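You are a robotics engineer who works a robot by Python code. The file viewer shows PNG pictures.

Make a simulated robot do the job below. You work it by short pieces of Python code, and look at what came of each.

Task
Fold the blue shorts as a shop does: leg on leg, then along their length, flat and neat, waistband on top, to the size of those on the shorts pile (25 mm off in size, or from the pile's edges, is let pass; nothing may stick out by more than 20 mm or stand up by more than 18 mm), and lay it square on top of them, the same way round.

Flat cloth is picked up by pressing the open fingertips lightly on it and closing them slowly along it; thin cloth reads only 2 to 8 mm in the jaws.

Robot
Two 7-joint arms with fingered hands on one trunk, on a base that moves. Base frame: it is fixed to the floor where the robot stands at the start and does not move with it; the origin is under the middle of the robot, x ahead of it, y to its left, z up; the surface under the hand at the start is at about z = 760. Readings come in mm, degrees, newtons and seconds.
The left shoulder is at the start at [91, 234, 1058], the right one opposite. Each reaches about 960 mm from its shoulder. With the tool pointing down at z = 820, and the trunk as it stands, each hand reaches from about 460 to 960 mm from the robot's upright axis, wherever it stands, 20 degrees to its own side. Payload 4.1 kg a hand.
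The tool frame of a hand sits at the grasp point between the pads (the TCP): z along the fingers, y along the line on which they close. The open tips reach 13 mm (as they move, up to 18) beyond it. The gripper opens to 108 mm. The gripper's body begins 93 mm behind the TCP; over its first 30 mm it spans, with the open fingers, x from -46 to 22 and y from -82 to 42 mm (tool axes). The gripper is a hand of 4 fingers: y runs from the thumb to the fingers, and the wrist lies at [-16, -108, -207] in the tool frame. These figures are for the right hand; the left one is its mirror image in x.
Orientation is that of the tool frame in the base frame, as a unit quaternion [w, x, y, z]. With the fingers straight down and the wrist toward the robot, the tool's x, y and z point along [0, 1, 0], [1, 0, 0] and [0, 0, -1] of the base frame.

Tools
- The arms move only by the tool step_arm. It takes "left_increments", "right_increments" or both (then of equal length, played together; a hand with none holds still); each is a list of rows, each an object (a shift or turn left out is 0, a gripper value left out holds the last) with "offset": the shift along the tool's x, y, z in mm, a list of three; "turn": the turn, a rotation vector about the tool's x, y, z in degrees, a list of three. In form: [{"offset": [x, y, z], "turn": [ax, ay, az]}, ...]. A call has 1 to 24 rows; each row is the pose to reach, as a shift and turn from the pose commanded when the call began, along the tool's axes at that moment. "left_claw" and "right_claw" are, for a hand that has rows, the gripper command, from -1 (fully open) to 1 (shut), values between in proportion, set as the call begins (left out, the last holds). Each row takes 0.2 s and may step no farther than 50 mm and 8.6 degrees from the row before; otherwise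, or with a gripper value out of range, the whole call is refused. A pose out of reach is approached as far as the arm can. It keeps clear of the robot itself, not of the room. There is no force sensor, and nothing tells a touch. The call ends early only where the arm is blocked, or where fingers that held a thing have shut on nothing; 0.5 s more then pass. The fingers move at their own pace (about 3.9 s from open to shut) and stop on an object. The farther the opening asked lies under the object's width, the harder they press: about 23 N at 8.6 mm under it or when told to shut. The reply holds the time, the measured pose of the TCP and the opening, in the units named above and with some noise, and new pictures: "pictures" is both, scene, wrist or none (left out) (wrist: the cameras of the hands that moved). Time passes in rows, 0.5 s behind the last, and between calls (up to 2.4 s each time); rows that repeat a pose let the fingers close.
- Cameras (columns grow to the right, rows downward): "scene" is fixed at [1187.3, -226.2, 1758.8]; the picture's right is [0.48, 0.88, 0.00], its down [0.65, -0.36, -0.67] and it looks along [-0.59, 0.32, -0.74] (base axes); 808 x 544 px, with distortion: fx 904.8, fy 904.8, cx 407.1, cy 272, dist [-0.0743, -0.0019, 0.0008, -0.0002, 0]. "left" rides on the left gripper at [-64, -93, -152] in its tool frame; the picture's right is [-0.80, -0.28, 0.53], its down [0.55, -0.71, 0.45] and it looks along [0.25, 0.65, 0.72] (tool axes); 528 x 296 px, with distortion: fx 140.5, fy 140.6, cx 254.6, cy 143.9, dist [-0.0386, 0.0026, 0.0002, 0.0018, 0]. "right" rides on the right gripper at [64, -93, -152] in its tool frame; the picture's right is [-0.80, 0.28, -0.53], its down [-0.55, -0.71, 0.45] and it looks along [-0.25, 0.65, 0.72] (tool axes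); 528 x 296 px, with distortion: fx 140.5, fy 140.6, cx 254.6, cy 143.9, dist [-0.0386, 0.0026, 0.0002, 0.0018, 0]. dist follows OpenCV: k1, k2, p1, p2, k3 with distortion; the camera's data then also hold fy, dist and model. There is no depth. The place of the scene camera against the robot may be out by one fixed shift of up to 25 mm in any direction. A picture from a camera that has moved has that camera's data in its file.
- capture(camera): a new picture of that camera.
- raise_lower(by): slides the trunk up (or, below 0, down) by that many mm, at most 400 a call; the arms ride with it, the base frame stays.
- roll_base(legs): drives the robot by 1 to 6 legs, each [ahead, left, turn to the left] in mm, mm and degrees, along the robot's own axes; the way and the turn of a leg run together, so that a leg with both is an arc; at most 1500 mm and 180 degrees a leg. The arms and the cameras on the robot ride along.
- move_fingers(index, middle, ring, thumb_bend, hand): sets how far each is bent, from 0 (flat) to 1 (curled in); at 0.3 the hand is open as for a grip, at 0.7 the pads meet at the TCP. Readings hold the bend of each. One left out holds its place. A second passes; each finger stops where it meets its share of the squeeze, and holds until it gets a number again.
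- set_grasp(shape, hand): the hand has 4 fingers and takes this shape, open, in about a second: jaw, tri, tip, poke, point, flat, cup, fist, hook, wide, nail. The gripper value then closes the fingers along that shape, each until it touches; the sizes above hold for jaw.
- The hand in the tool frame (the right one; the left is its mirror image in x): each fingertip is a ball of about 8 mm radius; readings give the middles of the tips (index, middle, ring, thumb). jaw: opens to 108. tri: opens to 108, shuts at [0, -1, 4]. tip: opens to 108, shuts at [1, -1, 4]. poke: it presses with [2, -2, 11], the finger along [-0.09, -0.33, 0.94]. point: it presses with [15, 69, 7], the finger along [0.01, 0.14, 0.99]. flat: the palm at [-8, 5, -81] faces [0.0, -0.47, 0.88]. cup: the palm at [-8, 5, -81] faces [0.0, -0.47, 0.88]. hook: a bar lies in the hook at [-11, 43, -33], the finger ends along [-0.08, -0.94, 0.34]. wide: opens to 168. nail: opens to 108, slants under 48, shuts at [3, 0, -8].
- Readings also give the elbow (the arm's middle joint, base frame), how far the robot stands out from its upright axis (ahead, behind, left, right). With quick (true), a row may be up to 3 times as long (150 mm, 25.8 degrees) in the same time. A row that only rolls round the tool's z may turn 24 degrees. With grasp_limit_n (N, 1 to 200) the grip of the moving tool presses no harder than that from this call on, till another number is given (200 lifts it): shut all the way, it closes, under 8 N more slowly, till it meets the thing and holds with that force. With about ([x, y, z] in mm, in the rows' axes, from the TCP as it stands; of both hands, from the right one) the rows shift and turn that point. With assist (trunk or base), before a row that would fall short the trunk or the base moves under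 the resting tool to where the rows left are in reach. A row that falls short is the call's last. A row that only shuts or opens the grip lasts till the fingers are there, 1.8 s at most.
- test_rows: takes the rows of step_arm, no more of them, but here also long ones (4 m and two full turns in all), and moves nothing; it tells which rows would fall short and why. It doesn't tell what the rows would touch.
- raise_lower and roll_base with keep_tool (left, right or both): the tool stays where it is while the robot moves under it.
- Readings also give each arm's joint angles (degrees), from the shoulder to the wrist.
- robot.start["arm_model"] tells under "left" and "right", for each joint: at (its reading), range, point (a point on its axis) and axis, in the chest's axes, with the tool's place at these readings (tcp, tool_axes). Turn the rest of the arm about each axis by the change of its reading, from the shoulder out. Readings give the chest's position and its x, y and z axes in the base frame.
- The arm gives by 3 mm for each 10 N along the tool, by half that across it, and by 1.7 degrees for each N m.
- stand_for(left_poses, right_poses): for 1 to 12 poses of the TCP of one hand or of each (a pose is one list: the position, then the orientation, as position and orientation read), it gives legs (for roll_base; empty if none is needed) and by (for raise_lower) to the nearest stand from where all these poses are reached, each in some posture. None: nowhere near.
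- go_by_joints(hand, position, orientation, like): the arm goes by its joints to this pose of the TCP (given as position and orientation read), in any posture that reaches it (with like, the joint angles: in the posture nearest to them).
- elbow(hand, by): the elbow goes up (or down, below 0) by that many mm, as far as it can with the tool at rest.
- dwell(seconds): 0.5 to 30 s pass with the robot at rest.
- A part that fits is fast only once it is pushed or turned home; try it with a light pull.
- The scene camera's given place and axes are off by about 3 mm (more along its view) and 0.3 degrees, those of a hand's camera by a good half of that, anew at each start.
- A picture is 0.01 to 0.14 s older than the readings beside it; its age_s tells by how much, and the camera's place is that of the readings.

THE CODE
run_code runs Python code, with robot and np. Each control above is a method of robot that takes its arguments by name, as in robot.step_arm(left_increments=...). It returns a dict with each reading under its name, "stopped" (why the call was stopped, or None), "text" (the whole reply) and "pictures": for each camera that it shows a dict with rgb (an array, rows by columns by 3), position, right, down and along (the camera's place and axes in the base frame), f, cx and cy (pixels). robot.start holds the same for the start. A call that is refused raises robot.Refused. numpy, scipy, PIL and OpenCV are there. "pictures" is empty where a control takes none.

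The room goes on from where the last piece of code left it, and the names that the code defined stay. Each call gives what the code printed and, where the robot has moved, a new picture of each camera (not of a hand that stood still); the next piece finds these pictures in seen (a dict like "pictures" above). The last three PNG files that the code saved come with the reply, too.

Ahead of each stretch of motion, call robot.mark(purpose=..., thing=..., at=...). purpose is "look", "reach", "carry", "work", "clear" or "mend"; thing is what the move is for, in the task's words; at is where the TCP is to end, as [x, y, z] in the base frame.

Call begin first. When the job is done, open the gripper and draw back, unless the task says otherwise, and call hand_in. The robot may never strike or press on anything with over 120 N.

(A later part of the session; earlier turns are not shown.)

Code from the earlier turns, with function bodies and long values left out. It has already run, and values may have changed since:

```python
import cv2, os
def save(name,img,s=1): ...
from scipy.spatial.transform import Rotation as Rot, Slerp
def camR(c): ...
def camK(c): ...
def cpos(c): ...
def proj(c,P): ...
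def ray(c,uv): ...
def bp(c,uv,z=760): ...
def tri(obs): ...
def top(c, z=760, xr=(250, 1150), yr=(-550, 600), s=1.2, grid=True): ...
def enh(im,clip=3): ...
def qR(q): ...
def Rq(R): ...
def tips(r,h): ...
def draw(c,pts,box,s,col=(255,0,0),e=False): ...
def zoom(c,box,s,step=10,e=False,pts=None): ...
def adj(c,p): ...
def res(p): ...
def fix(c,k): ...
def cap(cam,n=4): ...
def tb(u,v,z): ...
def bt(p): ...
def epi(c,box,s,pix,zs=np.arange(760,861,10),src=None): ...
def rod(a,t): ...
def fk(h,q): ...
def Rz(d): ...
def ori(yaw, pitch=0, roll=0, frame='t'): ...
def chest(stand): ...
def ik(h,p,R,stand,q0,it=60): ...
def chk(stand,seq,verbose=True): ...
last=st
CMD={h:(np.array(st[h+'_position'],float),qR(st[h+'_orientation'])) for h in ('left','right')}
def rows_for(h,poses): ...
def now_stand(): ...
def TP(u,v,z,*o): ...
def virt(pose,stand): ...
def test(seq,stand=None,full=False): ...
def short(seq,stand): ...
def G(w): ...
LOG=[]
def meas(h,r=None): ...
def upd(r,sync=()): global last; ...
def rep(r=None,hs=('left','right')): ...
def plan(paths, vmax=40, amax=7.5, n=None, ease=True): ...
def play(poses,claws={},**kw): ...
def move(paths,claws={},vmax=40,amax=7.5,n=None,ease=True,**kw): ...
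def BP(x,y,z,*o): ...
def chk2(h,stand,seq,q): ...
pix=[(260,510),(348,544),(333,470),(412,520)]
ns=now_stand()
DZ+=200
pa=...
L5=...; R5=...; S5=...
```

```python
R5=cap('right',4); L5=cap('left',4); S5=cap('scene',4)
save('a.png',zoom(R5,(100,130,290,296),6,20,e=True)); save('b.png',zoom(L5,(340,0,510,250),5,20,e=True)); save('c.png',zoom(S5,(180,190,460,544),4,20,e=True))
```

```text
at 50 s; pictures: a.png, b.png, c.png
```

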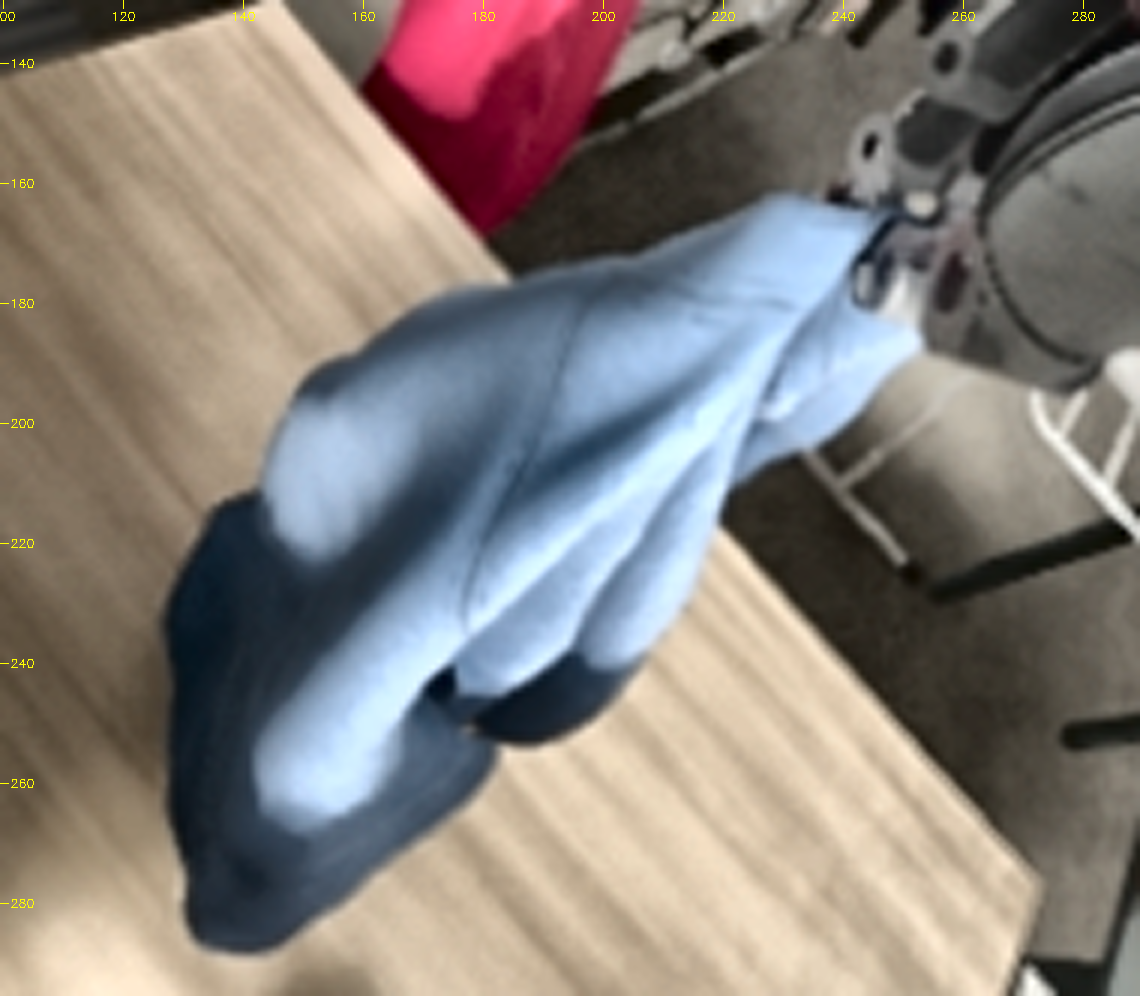

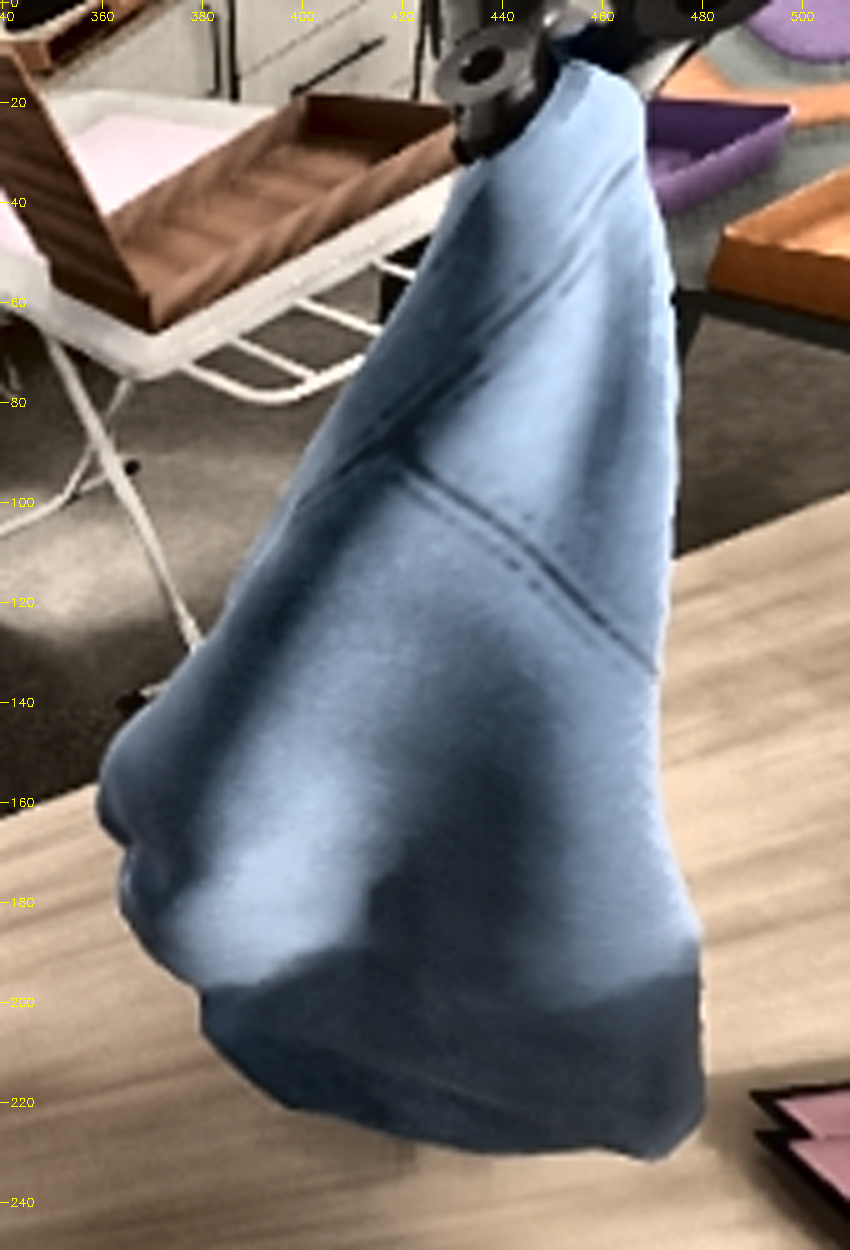

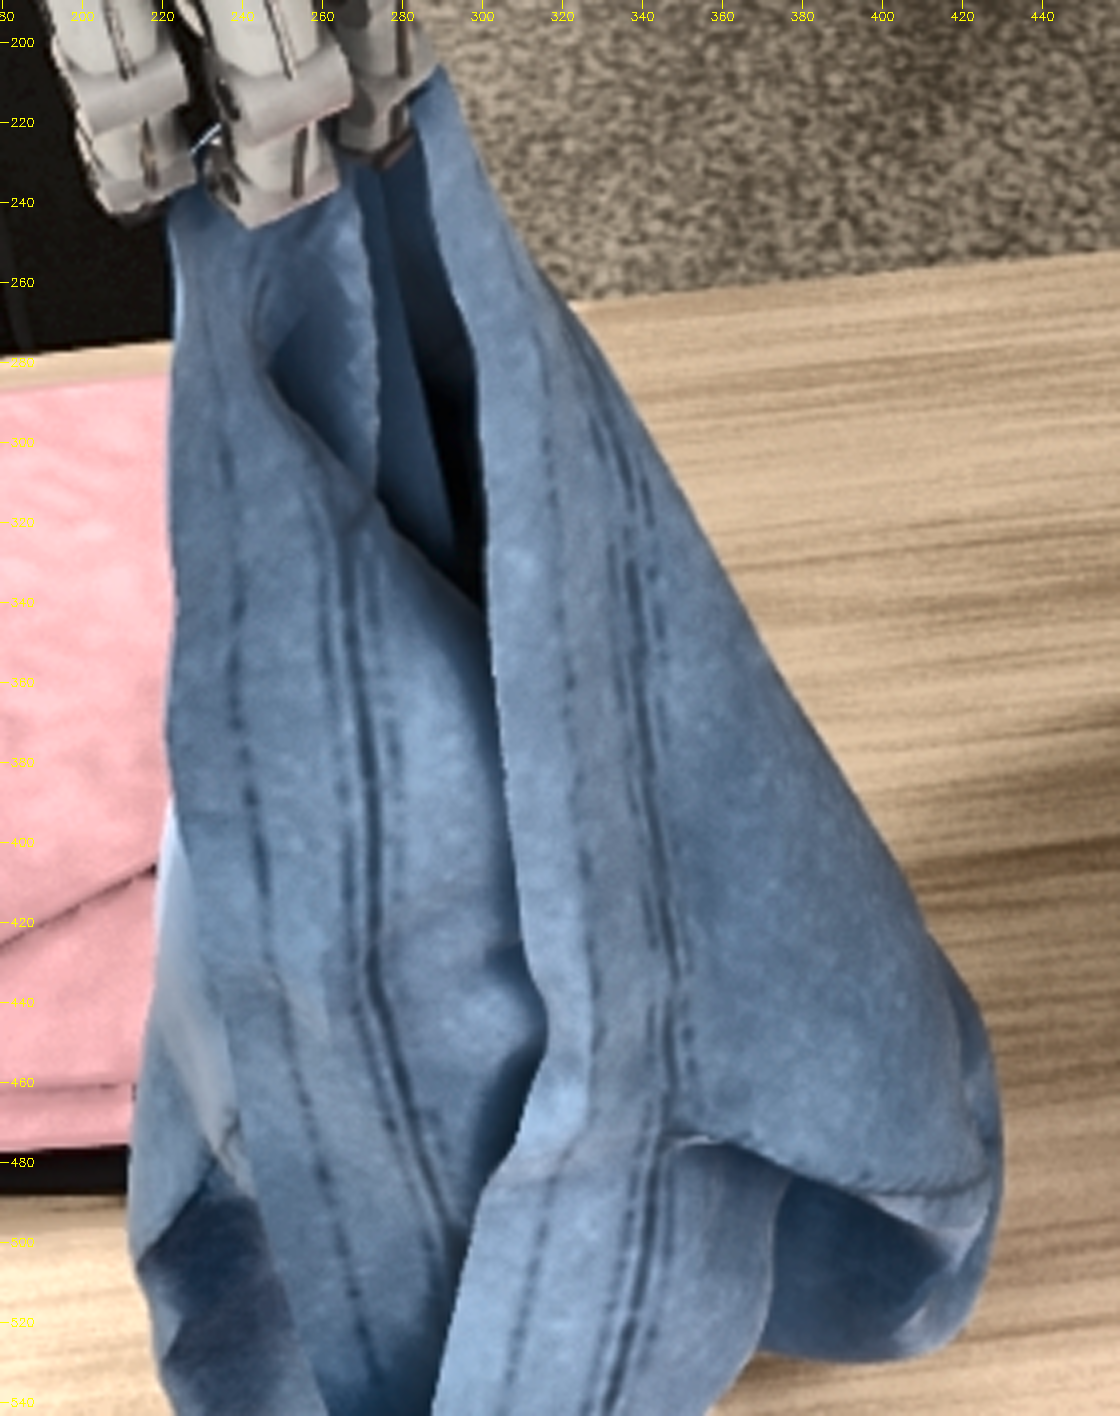

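```python
print('A kink',tri([(S5,(222,398)),(R5,(253,186))]))
print('A seam',tri([(S5,(272,430)),(R5,(229,198))]))
for z in (1030,1060,1090): print(z,bp(S5,(303,485),z).round(0),bp(S5,(343,478),z).round(0),bp(S5,(420,488),z).round(0), proj(L5,[bp(S5,(420,488),z)]))
def HS(az,down=0,spin=0):
    # left hand side grip: fingers point to azimuth az (base), 'down' degrees below level, index finger up
    a,d=np.radians([az,down]); z=np.array([np.cos(a)*np.cos(d),np.sin(a)*np.cos(d),-np.sin(d)]); y=np.array([-np.sin(a),np.cos(a),0]); x=np.cross(y,z)
    return np.array([x,y,z]).T@Rot.from_euler('z',spin,degrees=True).as_matrix()
for pos in [(740,-100),(700,-100),(760,-40),(700,-160)]:
  for yaw in (-90,-105,-120):
    print(pos,yaw,short({'right':[BP(*pos,1330,yaw/2,10),BP(*pos,1330,yaw,10)],'left':[(np.array([680,200,1200.]),HS(-20,50)),(np.array([pos[0]-130,pos[1]+140,1080.]),HS(-45,15))]},None))
```

```text
A kink (array([ 800.48, -181.27, 1233.28]), [np.float64(0.9), np.float64(0.9)])
A seam (array([ 791.81, -156.78, 1160.38]), [np.float64(8.7), np.float64(8.7)])
1030 [ 780. -128. 1030.] [ 791.  -93. 1030.] [ 833.  -37. 1030.] [[359.49 154.29]]
1060 [ 796. -132. 1060.] [ 807.  -99. 1060.] [ 847.  -45. 1060.] [[356.15 144.27]]
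1090 [ 813. -137. 1090.] [ 823. -105. 1090.] [ 861.  -53. 1090.] [[352.64 133.84]]
(740, -100) -90 {}
(740, -100) -105 {'r': 'row 2 (row 2: joint 6 at its end (1 is at the shoulder); short by 2.0 mm and 15.0 degrees; no clear posture re'}
(740, -100) -120 {'r': 'row 2 (row 2: joint 6 at its end (1 is at the shoulder); short by 0.0 mm and 31.0 degrees; no clear posture re'}
(700, -100) -90 {}
(700, -100) -105 {'r': 'row 2 (row 2: joint 6 at its end (1 is at the shoulder); short by 0.0 mm and 6.0 degrees; the last pose is in '}
(700, -100) -120 {'r': "row 2 (row 2: the arm would meet the robot's body; short by 0.0 mm and 21.0 degrees; no clear posture reaches "}
(760, -40) -90 {'r': 'row 2 (row 2: the arm is stretched; short by 1.0 mm and 18.0 degrees; no clear posture reaches the last pose f'}
(760, -40) -105 {'r': 'row 2 (row 2: the arm is stretched; short by 1.0 mm and 32.0 degrees; no clear posture reaches the last pose f'}
(760, -40) -120 {'r': 'row 2 (row 2: the arm is stretched; short by 0.0 mm and 48.0 degrees; no clear posture reaches the last pose f'}
(700, -160) -90 {}
(700, -160) -105 {}
(700, -160) -120 {'r': 'row 2 (row 2: joint 3, 6 at its end (1 is at the shoulder); short by 1.0 mm and 13.0 degrees; the last pose is'}
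at 50 s; pictures: scene
```

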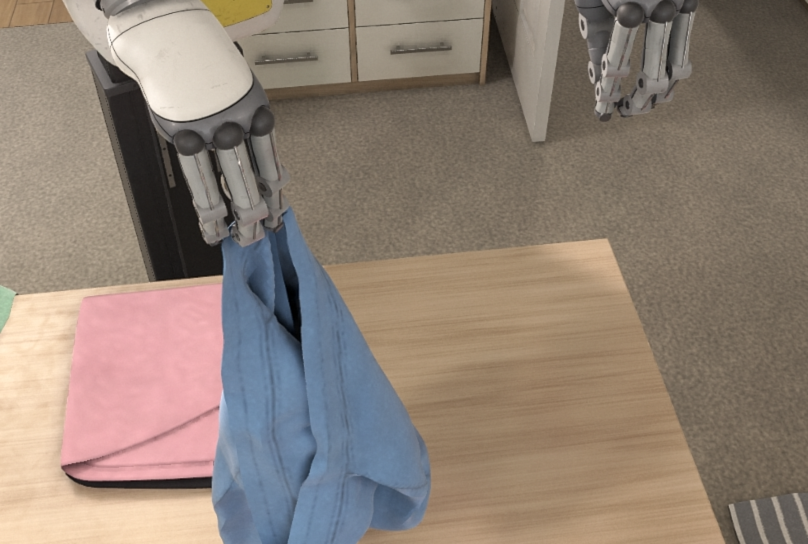

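```python
def azv(az): return np.array([np.cos(np.radians(az)),np.sin(np.radians(az)),0])
for pos,yaw in [((715,-80),-92),((700,-60),-88),((680,-60),-92)]:
  Bp=np.array([*pos,0])+Rz(yaw)@np.array([70,-14,1090.])
  for az in (-25,-45):
    print(pos,yaw,Bp.round(0),az,short({'right':[BP(*pos,1330,yaw/2,10),BP(*pos,1330,yaw,10),BP(*pos,1330,yaw,10)],'left':[(np.array([680,160,1220.]),HS(-20,50)),(Bp-150*azv(az)+[0,0,30],HS(az,20)),(Bp+10*azv(az),HS(az,20))]},None))
```

```text
(715, -80) -92 [ 699. -149. 1090.] -25 {}
(715, -80) -92 [ 699. -149. 1090.] -45 {}
(700, -60) -88 [ 688. -130. 1090.] -25 {}
(700, -60) -88 [ 688. -130. 1090.] -45 {}
(680, -60) -92 [ 664. -129. 1090.] -25 {}
(680, -60) -92 [ 664. -129. 1090.] -45 {}
at 50 s; pictures: scene
```

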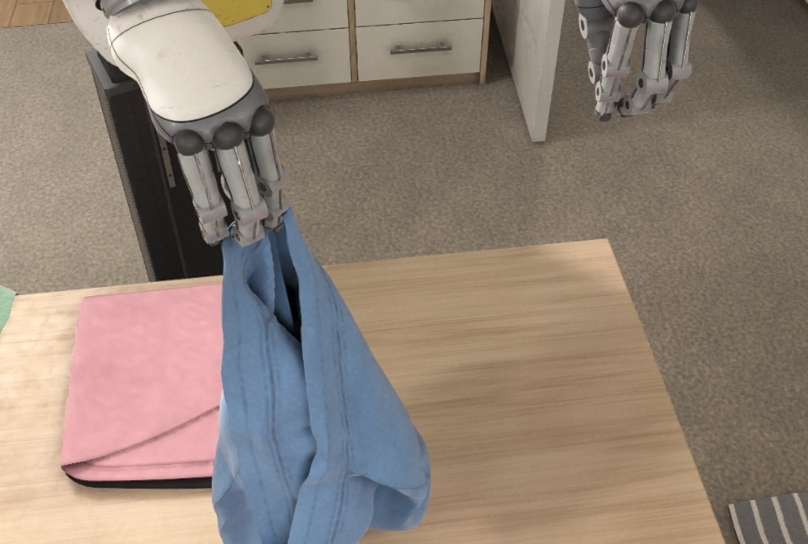

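```python
robot.mark(purpose='mend',thing='blue shorts: take the slipped waistband corner again',at=[555,-20,1130])
pa={'right':[BP(725,-95,1332,-45,10),BP(705,-70,1335,-90,10)],'left':[(np.array([650,150,1230.]),HS(-20,52,-25)),(np.array([560,-10,1130.]),HS(-35,20))]}
print(np.round(CMD['left'][1],2),np.round(pa['left'][0][1],2),np.round(pa['left'][1][1],2))
Rm=Slerp([0,1],Rot.from_matrix([CMD['left'][1],pa['left'][1][1]]))(.5).as_matrix(); pa['left'][0]=(pa['left'][0][0],Rm)
t_=test(pa); print(t_)
if 'every row' in t_:
    r=move(pa,{'left':G(50)},amax=6); rep()
    R5=cap('right',1); L5=cap('left',1); S5=cap('scene',1)
    R5=cap('right',3); L5=cap('left',3); S5=cap('scene',3)
    save('a.png',zoom(R5,(0,60,330,296),4,20,e=True)); save('b.png',zoom(L5,(180,0,480,296),4,20,e=True)); save('c.png',zoom(S5,(150,100,500,544),3,20,e=True))
```

```text
[[ 0.2   0.97  0.17]
 [ 0.98 -0.19 -0.03]
 [ 0.    0.17 -0.98]] [[-0.82 -0.    0.58]
 [-0.15  0.97 -0.21]
 [-0.56 -0.26 -0.79]] [[-0.28  0.57  0.77]
 [ 0.2   0.82 -0.54]
 [-0.94  0.   -0.34]]
every row is in reach
left fingertips at the last pose, as now bent (base frame): [[566.0, -14.0, 1137.0], [562.0, -8.0, 1119.0], [555.0, -2.0, 1105.0], [557.0, -21.0, 1130.0]]
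right fingertips at the last pose, as now bent (base frame): [[716.0, -76.0, 1332.0], [694.0, -78.0, 1332.0], [676.0, -71.0, 1335.0], [705.0, -65.0, 1333.0]]
t 54.7 stopped None base [-256.5 -644.2   21.   200. ] chest z 1243.9
left [ 559.6  -10.2 1131. ] tab [ 268.6 -451.3 1131. ] err [-0.4 -0.2  1. ] 0.4 deg w 51.0 q [  41.    9.  -61.  126.  -34. -111.  135.]
right [ 702.3  -71.  1335.9] tab [ 423.6 -456.1 1335.9] err [-2.7 -1.   0.9] 0.2 deg w 0.0 q [ 132.   17. -125.   53.  120. -112.  126.]
at 59 s; pictures: scene, right, left, a.png, b.png, c.png
```

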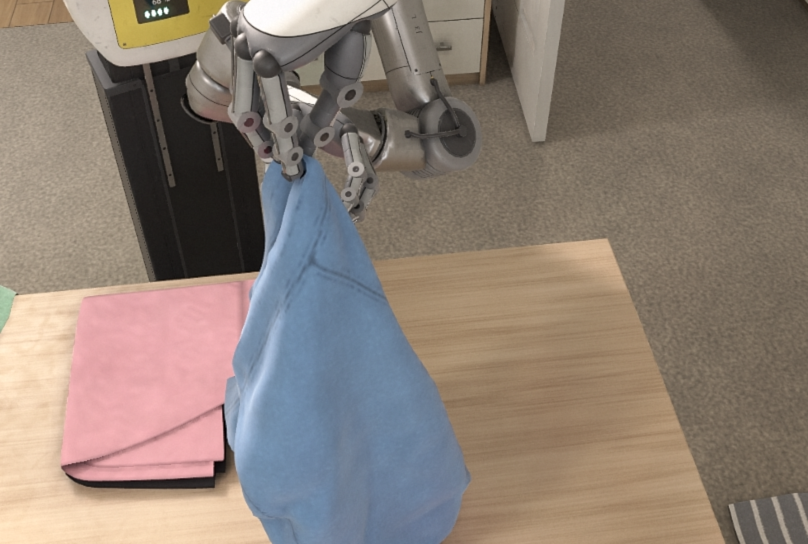

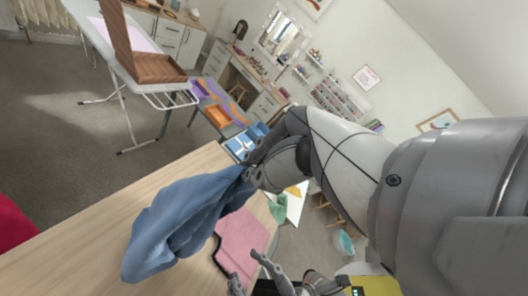

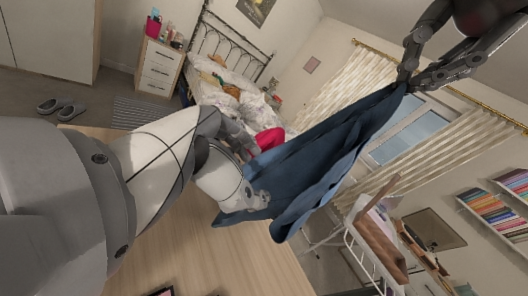

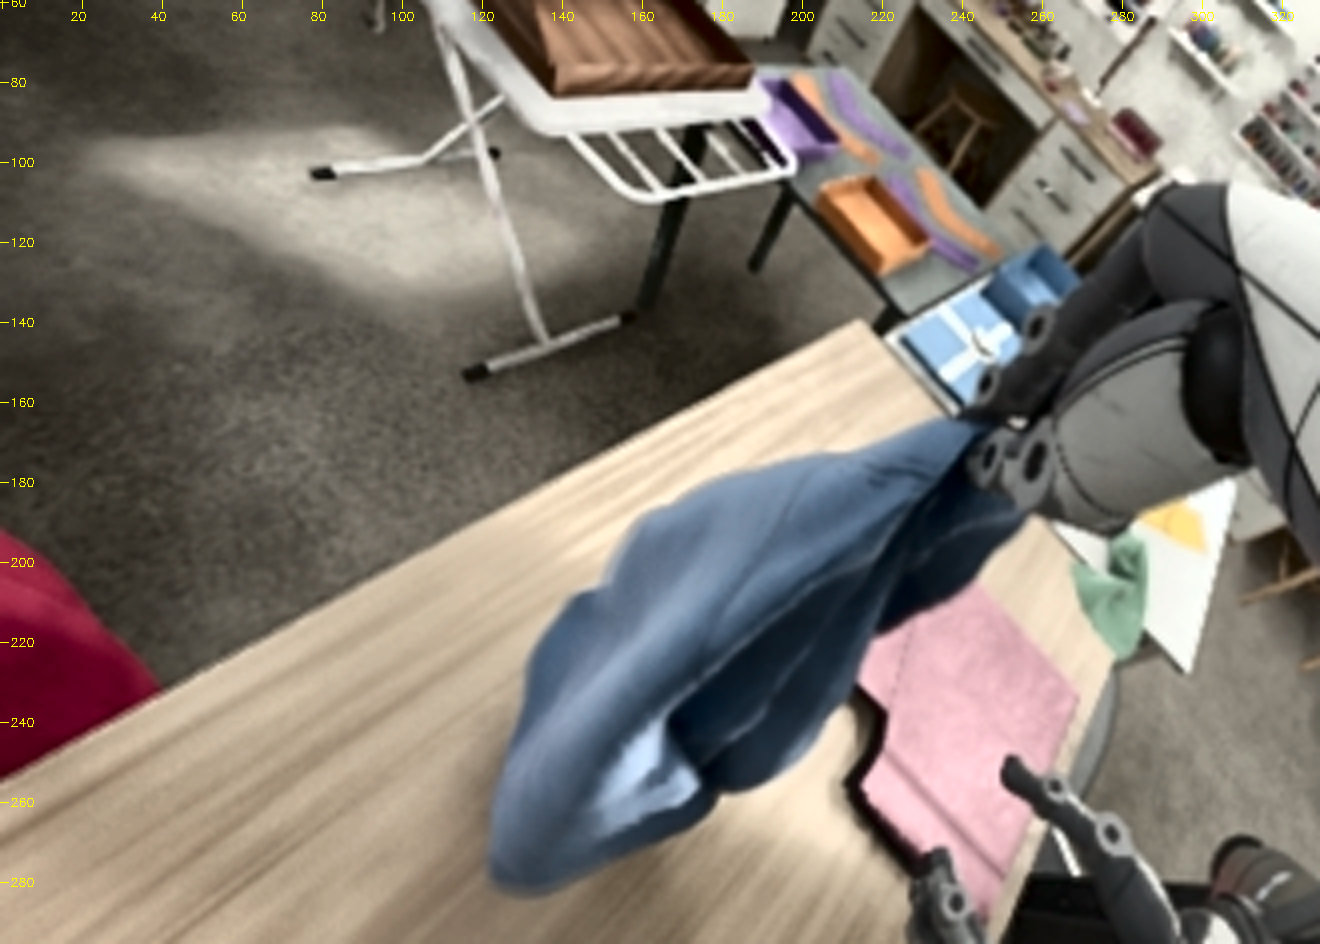

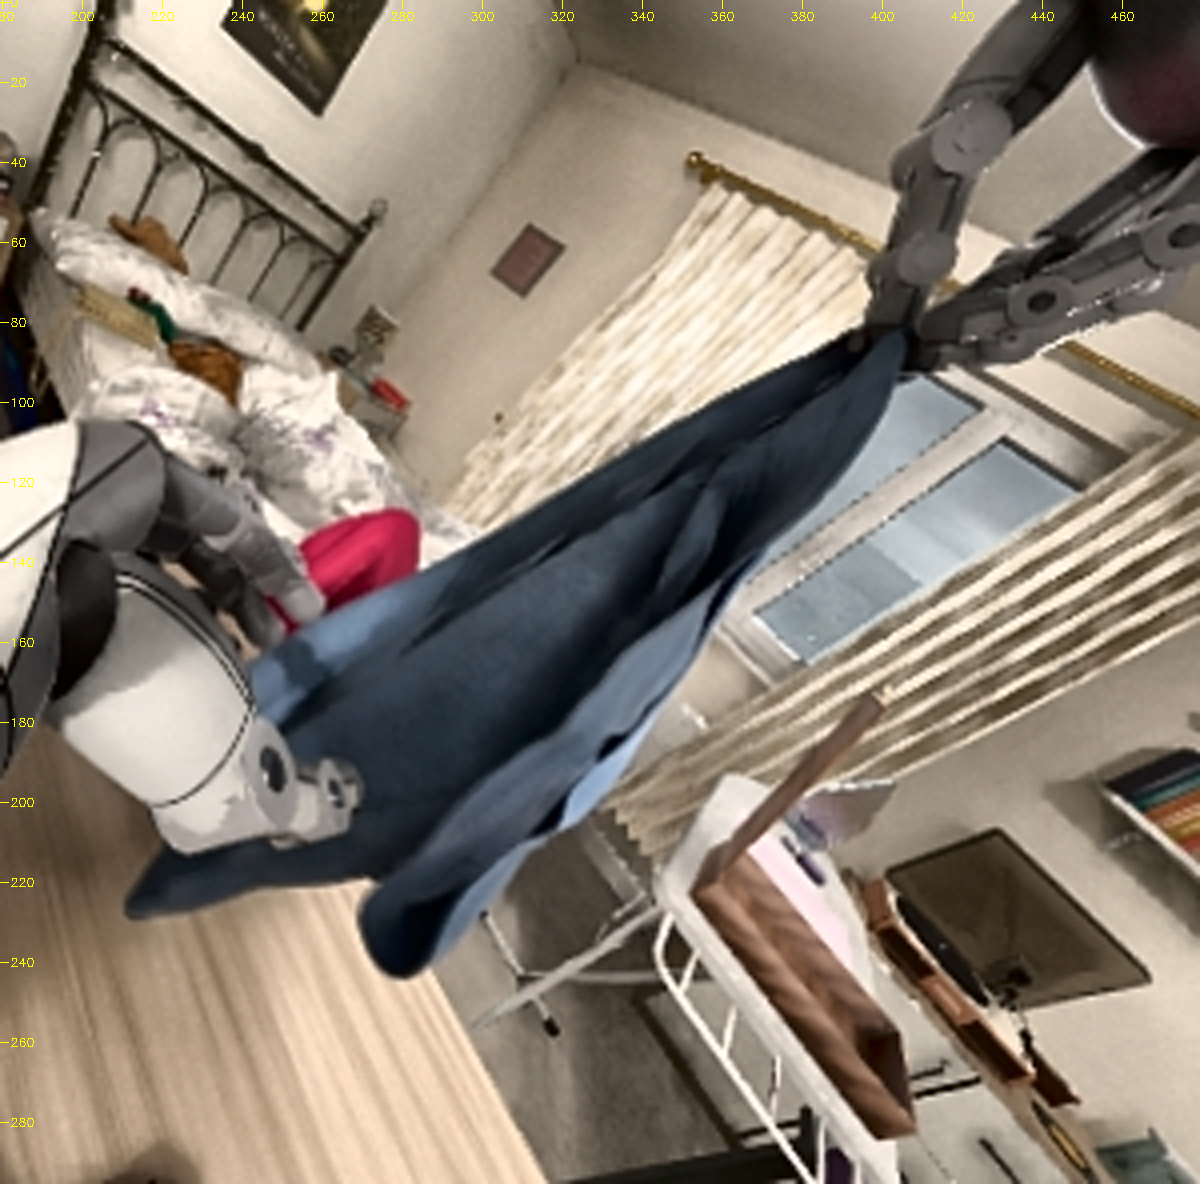

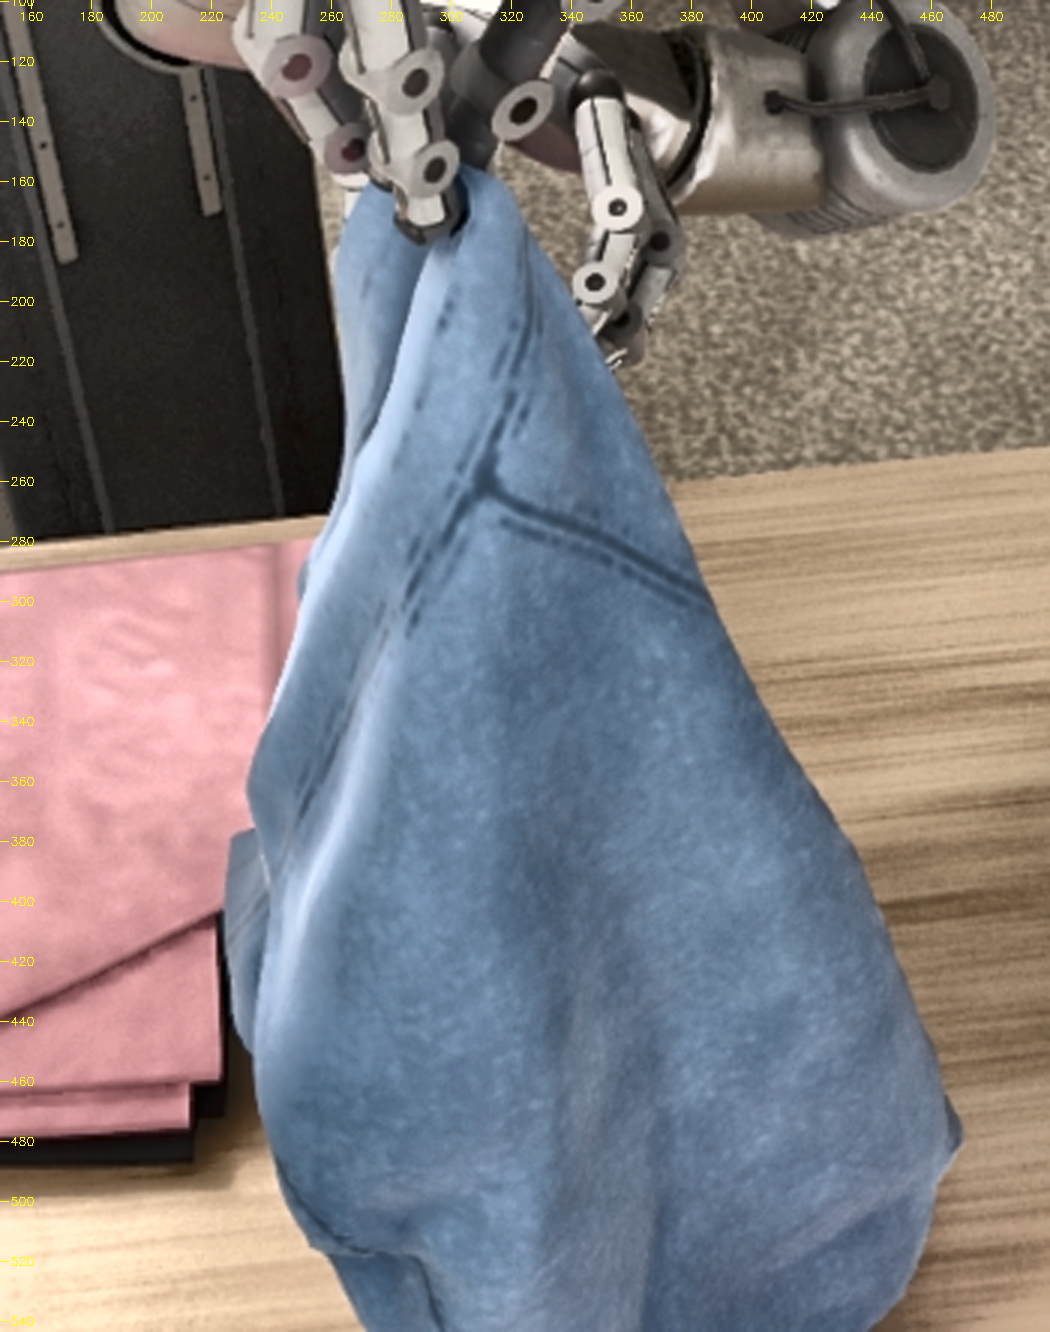

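```python
def vcam(c,target,f=900,size=(700,1000),up=(0,0,1)):
    o=cpos(c); a=np.array(target,float)-o; a/=np.linalg.norm(a); rt=np.cross(a,up); rt/=np.linalg.norm(rt); dn=np.cross(a,rt)
    W,H=size; X,Y=np.meshgrid(np.arange(W),np.arange(H))
    D=a+((X-W/2)/f)[...,None]*rt+((Y-H/2)/f)[...,None]*dn
    uv=proj(c,o+D.reshape(-1,3)*100).astype(np.float32)
    im=cv2.remap(c['rgb'],uv[:,0].reshape(H,W),uv[:,1].reshape(H,W),cv2.INTER_CUBIC)
    return dict(position=o,right=rt,down=dn,along=a,f=f,fy=f,cx=W/2,cy=H/2,dist=np.zeros(5),rgb=im)
def gam(im,g=.55,mx=170): return (np.clip(im/mx,0,1)**g*255).astype(np.uint8)
def marks(c,im,pts,col=(255,0,0)):
    im=im.copy()
    for u,v in proj(c,pts): cv2.circle(im,(int(u),int(v)),3,col,-1)
    return im
L5=cap('left',10); R5=cap('right',6); S5=cap('scene',3)
VL=vcam(L5,(680,-110,1130),f=800,size=(800,1150)); save('a.png',enh(gam(VL['rgb']),2))
print(tips(last,'left'))
```

```text
[[ 583.99   12.59 1137.96]
 [ 579.13   16.13 1121.85]
 [ 571.26   21.77 1105.9 ]
 [ 541.82  -38.13 1127.36]]
at 59 s; pictures: a.png
```

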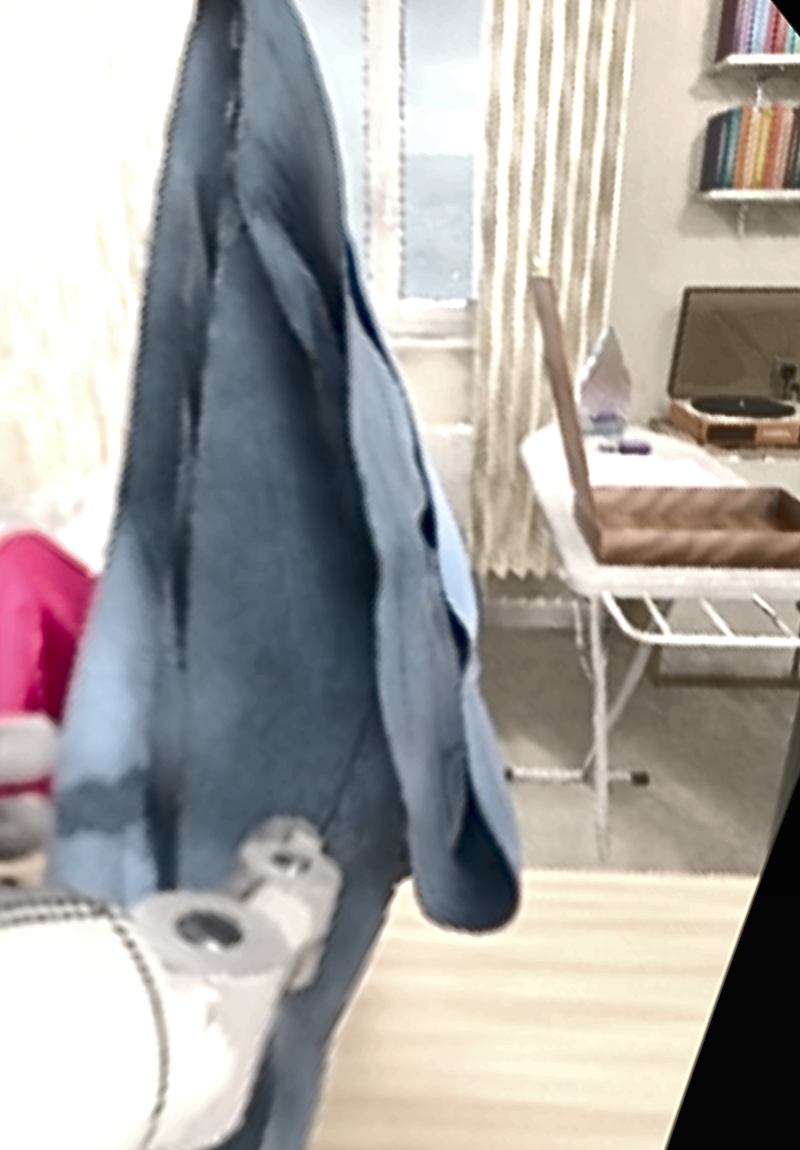

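```python
# earlier scene camera, moved rigidly with the right hand
pOld=np.array([744.3,-122.9,1329.3]); pNew,Rn=meas('right'); Ro=qR(LOG[[i for i,l in enumerate(LOG) if abs(l['t']-48.0)<.11][0]]['right_orientation'])
M=Rn@Ro.T; print(np.degrees(Rot.from_matrix(M).as_rotvec()))
So=dict(S5); So['position']=pNew+M@(cpos(S5)-pOld)
for k in ('right','down','along'): So[k]=M@S5[k]
im=enh(gam(VL['rgb']),2)
for px,col in [((303,485),(255,0,0)),((343,478),(0,255,0)),((222,398),(255,255,0)),((316,445),(255,0,255)),((288,543),(0,255,255)),((260,543),(255,128,0))]:
    im=marks(VL,im,[bp(So,px,z) for z in np.arange(1000,1281,20)],col)
save('a.png',im)
for a,b in [((303,485),(470,660)),((316,445),(437,545)),((222,398),(345,240))]: print(tri([(So,a),(VL,b)]))
print(cpos(VL))
imS=zoom(S5,(200,250,330,544),4,20,e=True)
for px,col in [((470,660),(255,0,0)),((437,545),(255,0,255)),((460,930),(0,255,255)),((380,600),(255,255,0))]:
    d=ray(VL,px)
    for u,v in proj(S5,[cpos(VL)+d*t for t in np.arange(240,421,20)]): cv2.circle(imS,(int((u-200+.5)*4),int((v-250+.5)*4)),3,col,-1)
save('b.png',imS)
```

```text
[  0.15  -0.24 -90.6 ]
(array([ 686.94, -139.32, 1087.91]), [np.float64(5.0), np.float64(5.0)])
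(array([ 706.13, -133.28, 1132.4 ]), [np.float64(2.3), np.float64(2.3)])
(array([ 650.41, -100.59, 1237.11]), [np.float64(20.6), np.float64(20.6)])
[ 406.14  -18.57 1243.35]
at 59 s; pictures: a.png, b.png
```

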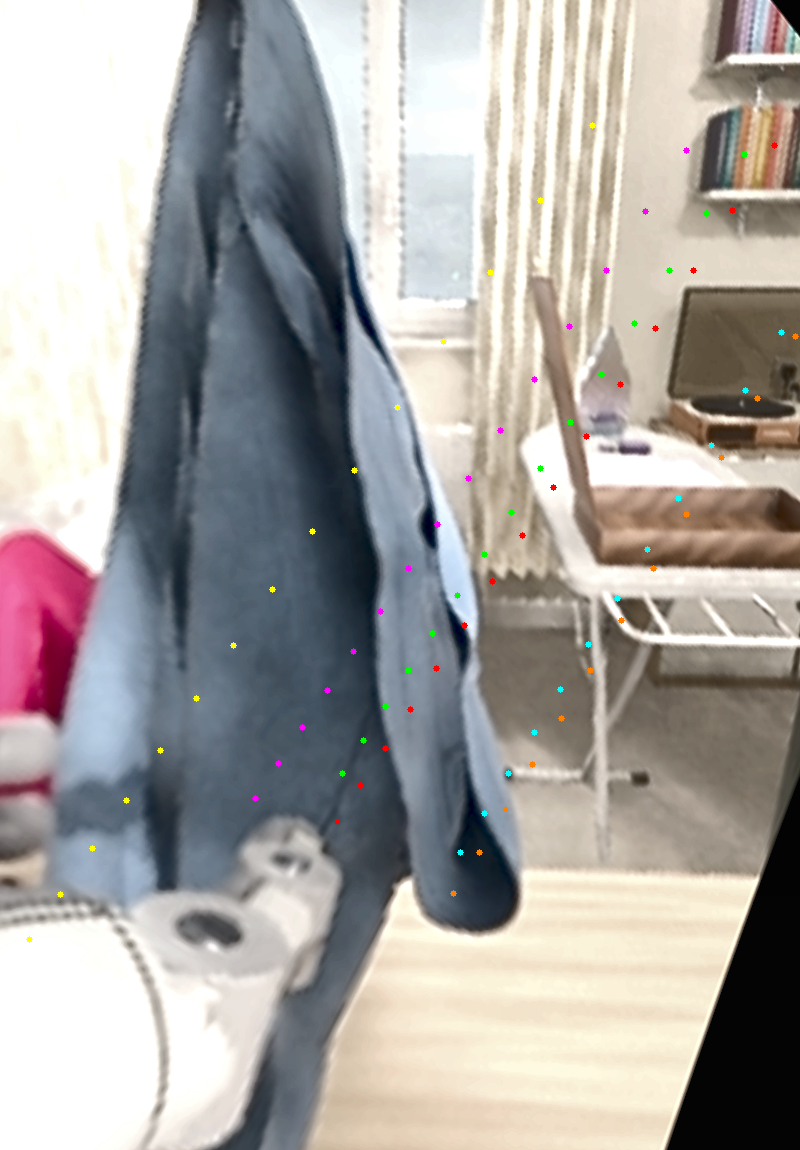

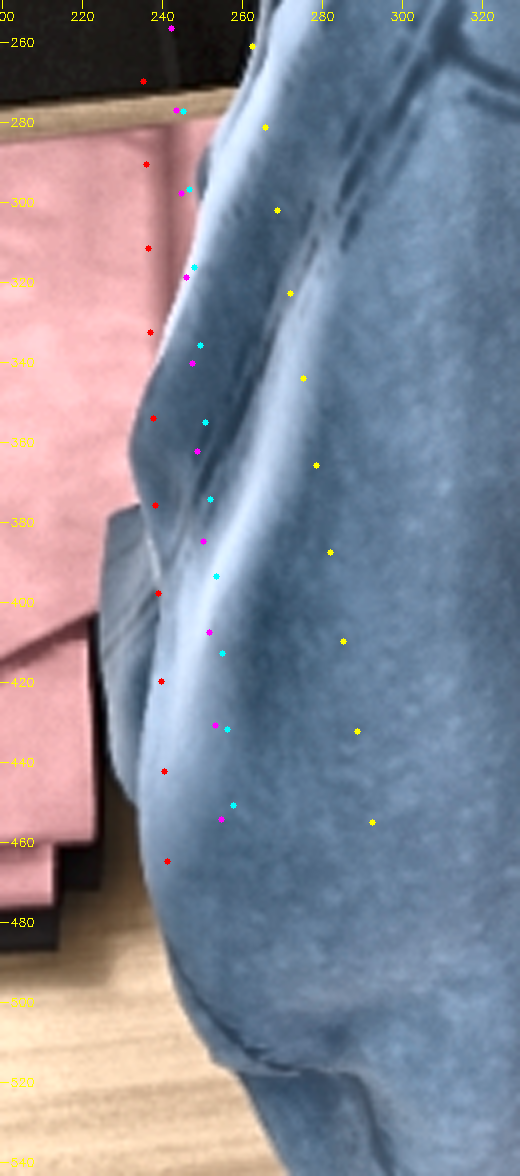

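```python
L5=cap('left',16); R5=cap('right',12)
def st_(im,lo=1,hi=99,g=.7,box=None):
    x=im.astype(float).mean(2); m=(im[...,2].astype(int)-im[...,0]>8)
    a,b=np.percentile(x[m],[lo,hi]); return (np.clip((im-a*.7)/(b*1.1-a*.7),0,1)**g*255).astype(np.uint8)
VL2=vcam(L5,(670,-110,1200),f=1500,size=(700,1150)); save('a.png',st_(VL2['rgb']))
VR=vcam(R5,(670,-100,1200),f=1800,size=(1100,1000),up=(0,-1,0)); save('b.png',st_(VR['rgb'],hi=90)); print(cpos(VR))
```

```text
[ 766.64   48.81 1472.4 ]
at 59 s; pictures: a.png, b.png
```

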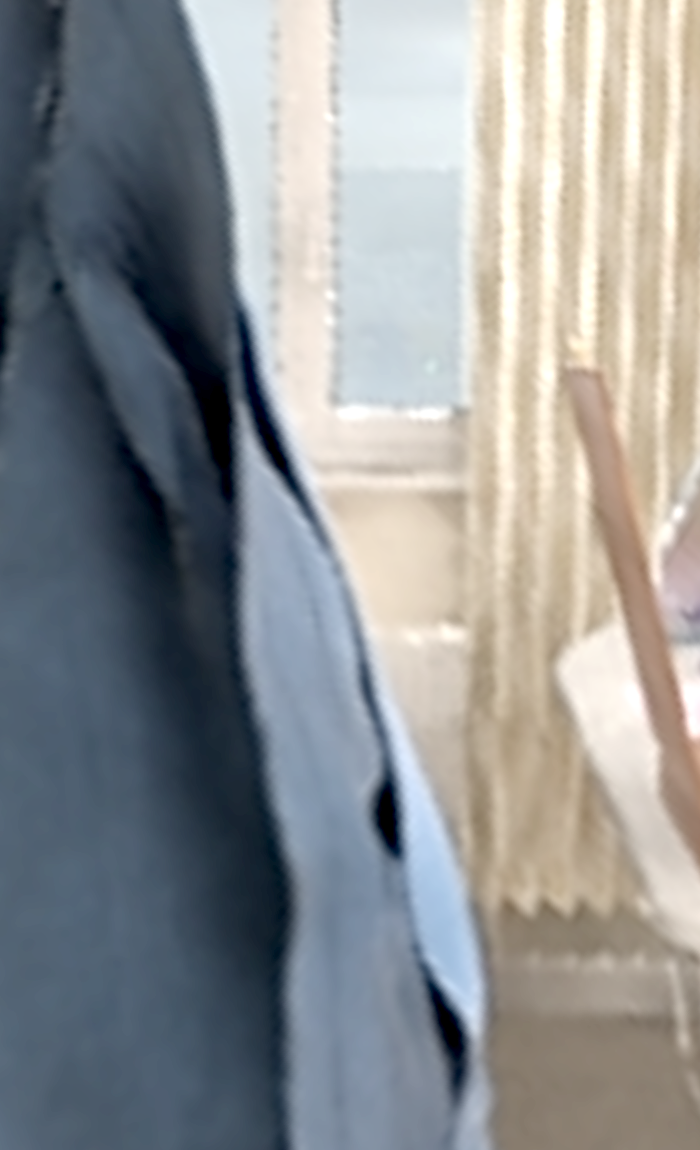

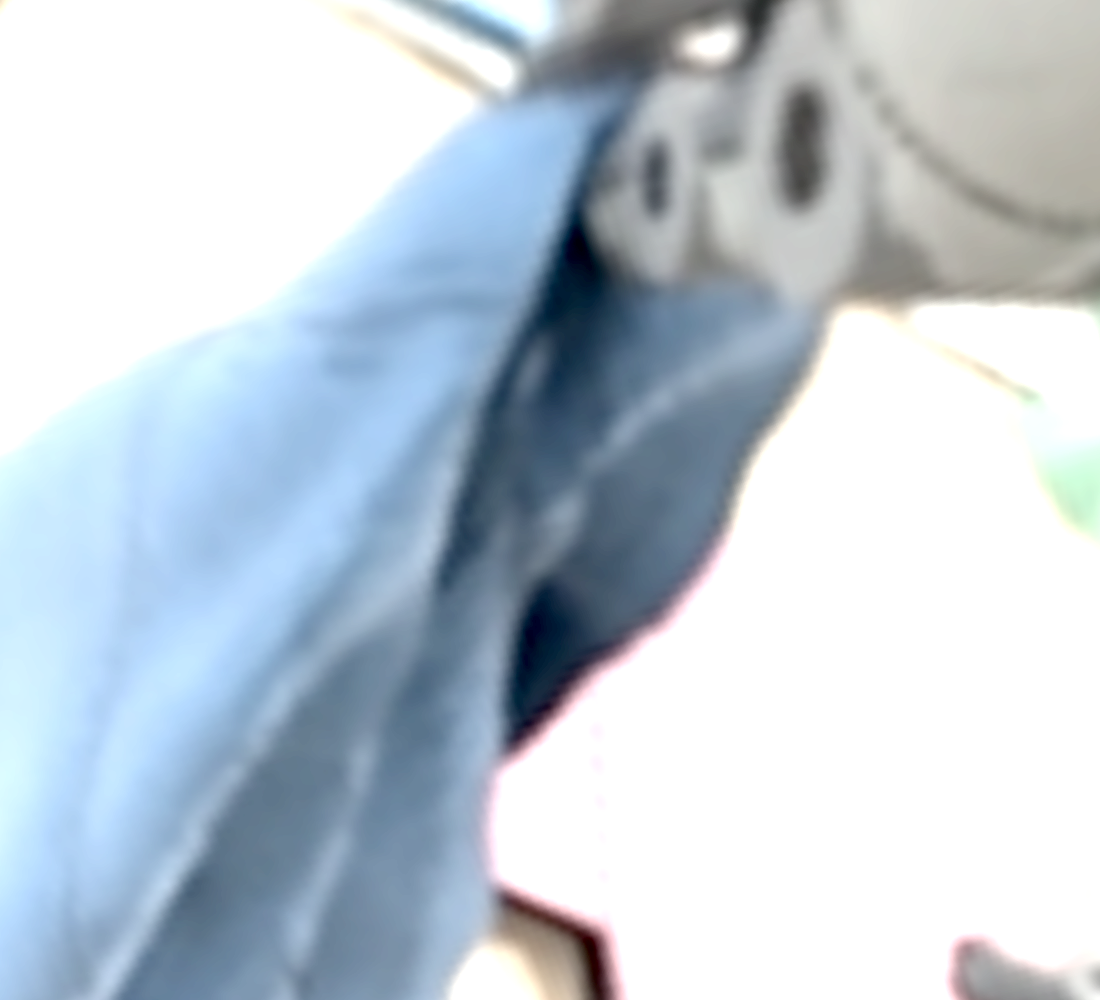

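```python
im=st_(VL2['rgb']); ims=zoom(S5,(200,140,330,400),4,20,e=True)
for px,col in [((820,310),(255,0,0)),((660,410),(0,255,0)),((550,530),(255,255,0)),((720,540),(0,255,255))]:
    zs=np.arange(1120,1311,10); P=[bp(VR,px,z) for z in zs]; im=marks(VL2,im,P,col)
    for z,(u,v) in zip(zs,proj(VL2,P)):
        if z%20==0: cv2.putText(im,str(z),(int(u)+4,int(v)),0,.4,col,1)
    for z,(u,v) in zip(zs,proj(S5,P)):
        q=(int((u-200+.5)*4),int((v-140+.5)*4)); cv2.circle(ims,q,2,col,-1)
        if z%20==0: cv2.putText(ims,str(z),q,0,.4,col,1)
    print(px,[bp(VR,px,z).round(0) for z in (1200,1240,1260)])
save('a.png',im); save('b.png',ims)
```

```text
(820, 310) [array([ 612., -154., 1200.]), array([ 634., -124., 1240.]), array([ 646., -109., 1260.])]
(660, 410) [array([ 648., -123., 1200.]), array([ 665.,  -98., 1240.]), array([ 674.,  -85., 1260.])]
(550, 530) [array([ 670.,  -94., 1200.]), array([ 684.,  -73., 1240.]), array([ 691.,  -63., 1260.])]
(720, 540) [array([ 637.,  -97., 1200.]), array([ 656.,  -76., 1240.]), array([ 665.,  -65., 1260.])]
at 59 s; pictures: a.png, b.png
```

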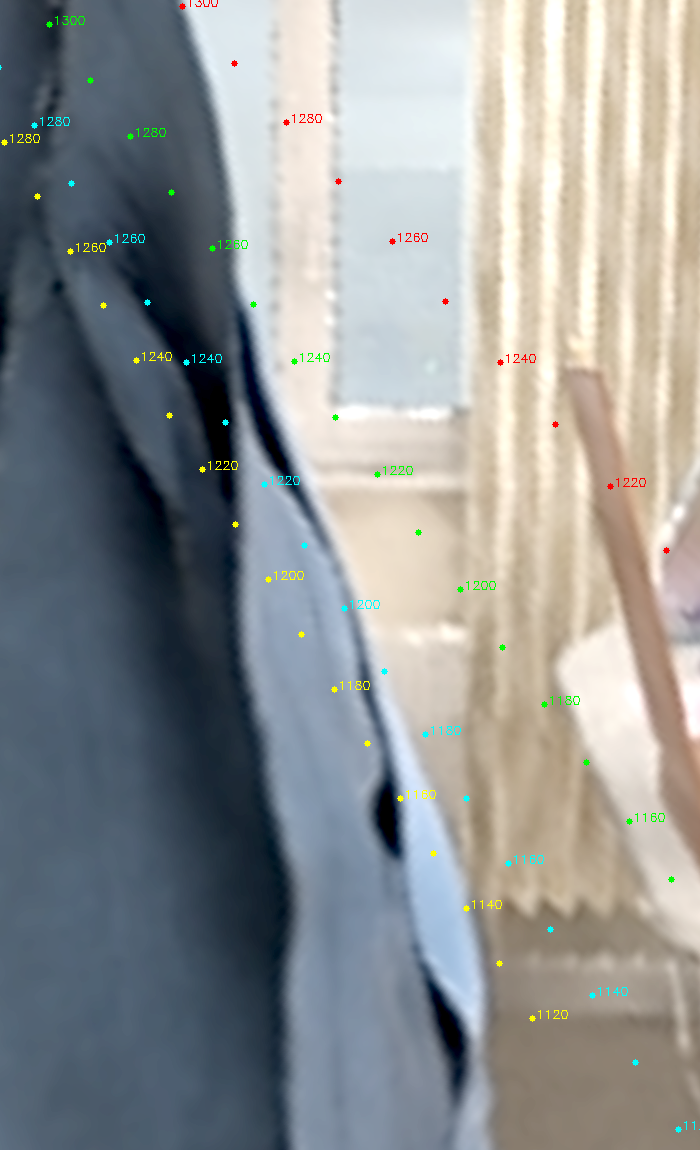

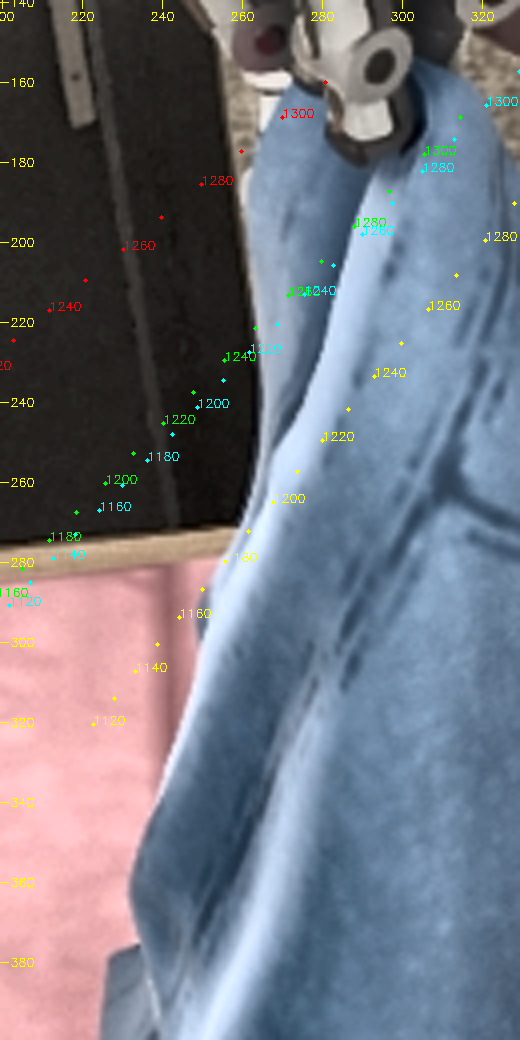

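```python
Ap=np.array([652,-83,1236.]); Rg=HS(-37,20)
robot.mark(purpose='mend',thing='blue shorts: waistband at the side seam',at=list(map(float,Ap+20*Rg[:,2])))
t_=test({'left':[(Ap-35*Rg[:,2],Rg),(Ap+20*Rg[:,2],Rg)]}); print(t_)
if 'every row' in t_:
    r=move({'left':[(Ap-70*Rg[:,2]-[0,0,25],Rg),(Ap-35*Rg[:,2],Rg)]},vmax=25); rep()
    L5=cap('left',10); R5=cap('right',6); S5=cap('scene',3)
    tp=tips(last,'left')
    VL2=vcam(L5,Ap,f=1000,size=(900,1100)); save('a.png',marks(VL2,marks(VL2,st_(VL2['rgb']),tp),[Ap],(0,255,0)))
    VR=vcam(R5,Ap,f=1300,size=(1100,1000),up=(0,-1,0)); save('b.png',marks(VR,marks(VR,st_(VR['rgb'],hi=97),tp),[Ap],(0,255,0)))
    save('c.png',zoom(S5,(200,100,400,400),4,20,pts=np.vstack([tp,Ap])))
```

```text
every row is in reach
left fingertips at the last pose, as now bent (base frame): [[693.0, -72.0, 1237.0], [688.0, -69.0, 1220.0], [680.0, -63.0, 1204.0], [649.0, -122.0, 1225.0]]
t 62.1 stopped None base [-256.4 -644.1   21.   200. ] chest z 1243.8
left [ 625.9  -63.8 1248.4] tab [ 349.8 -477.1 1248.4] err [ 0.2 -0.6  0.4] 0.2 deg w 51.0 q [  59.    2.  -47.  114.  -21. -111.  130.]
right [ 703.1  -70.3 1336.2] tab [ 424.1 -455.1 1336.2] err [-1.9 -0.3  1.2] 0.4 deg w 0.0 q [ 132.   16. -125.   52.  120. -112.  126.]
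at 62 s; pictures: scene, left, a.png, b.png, c.png
```

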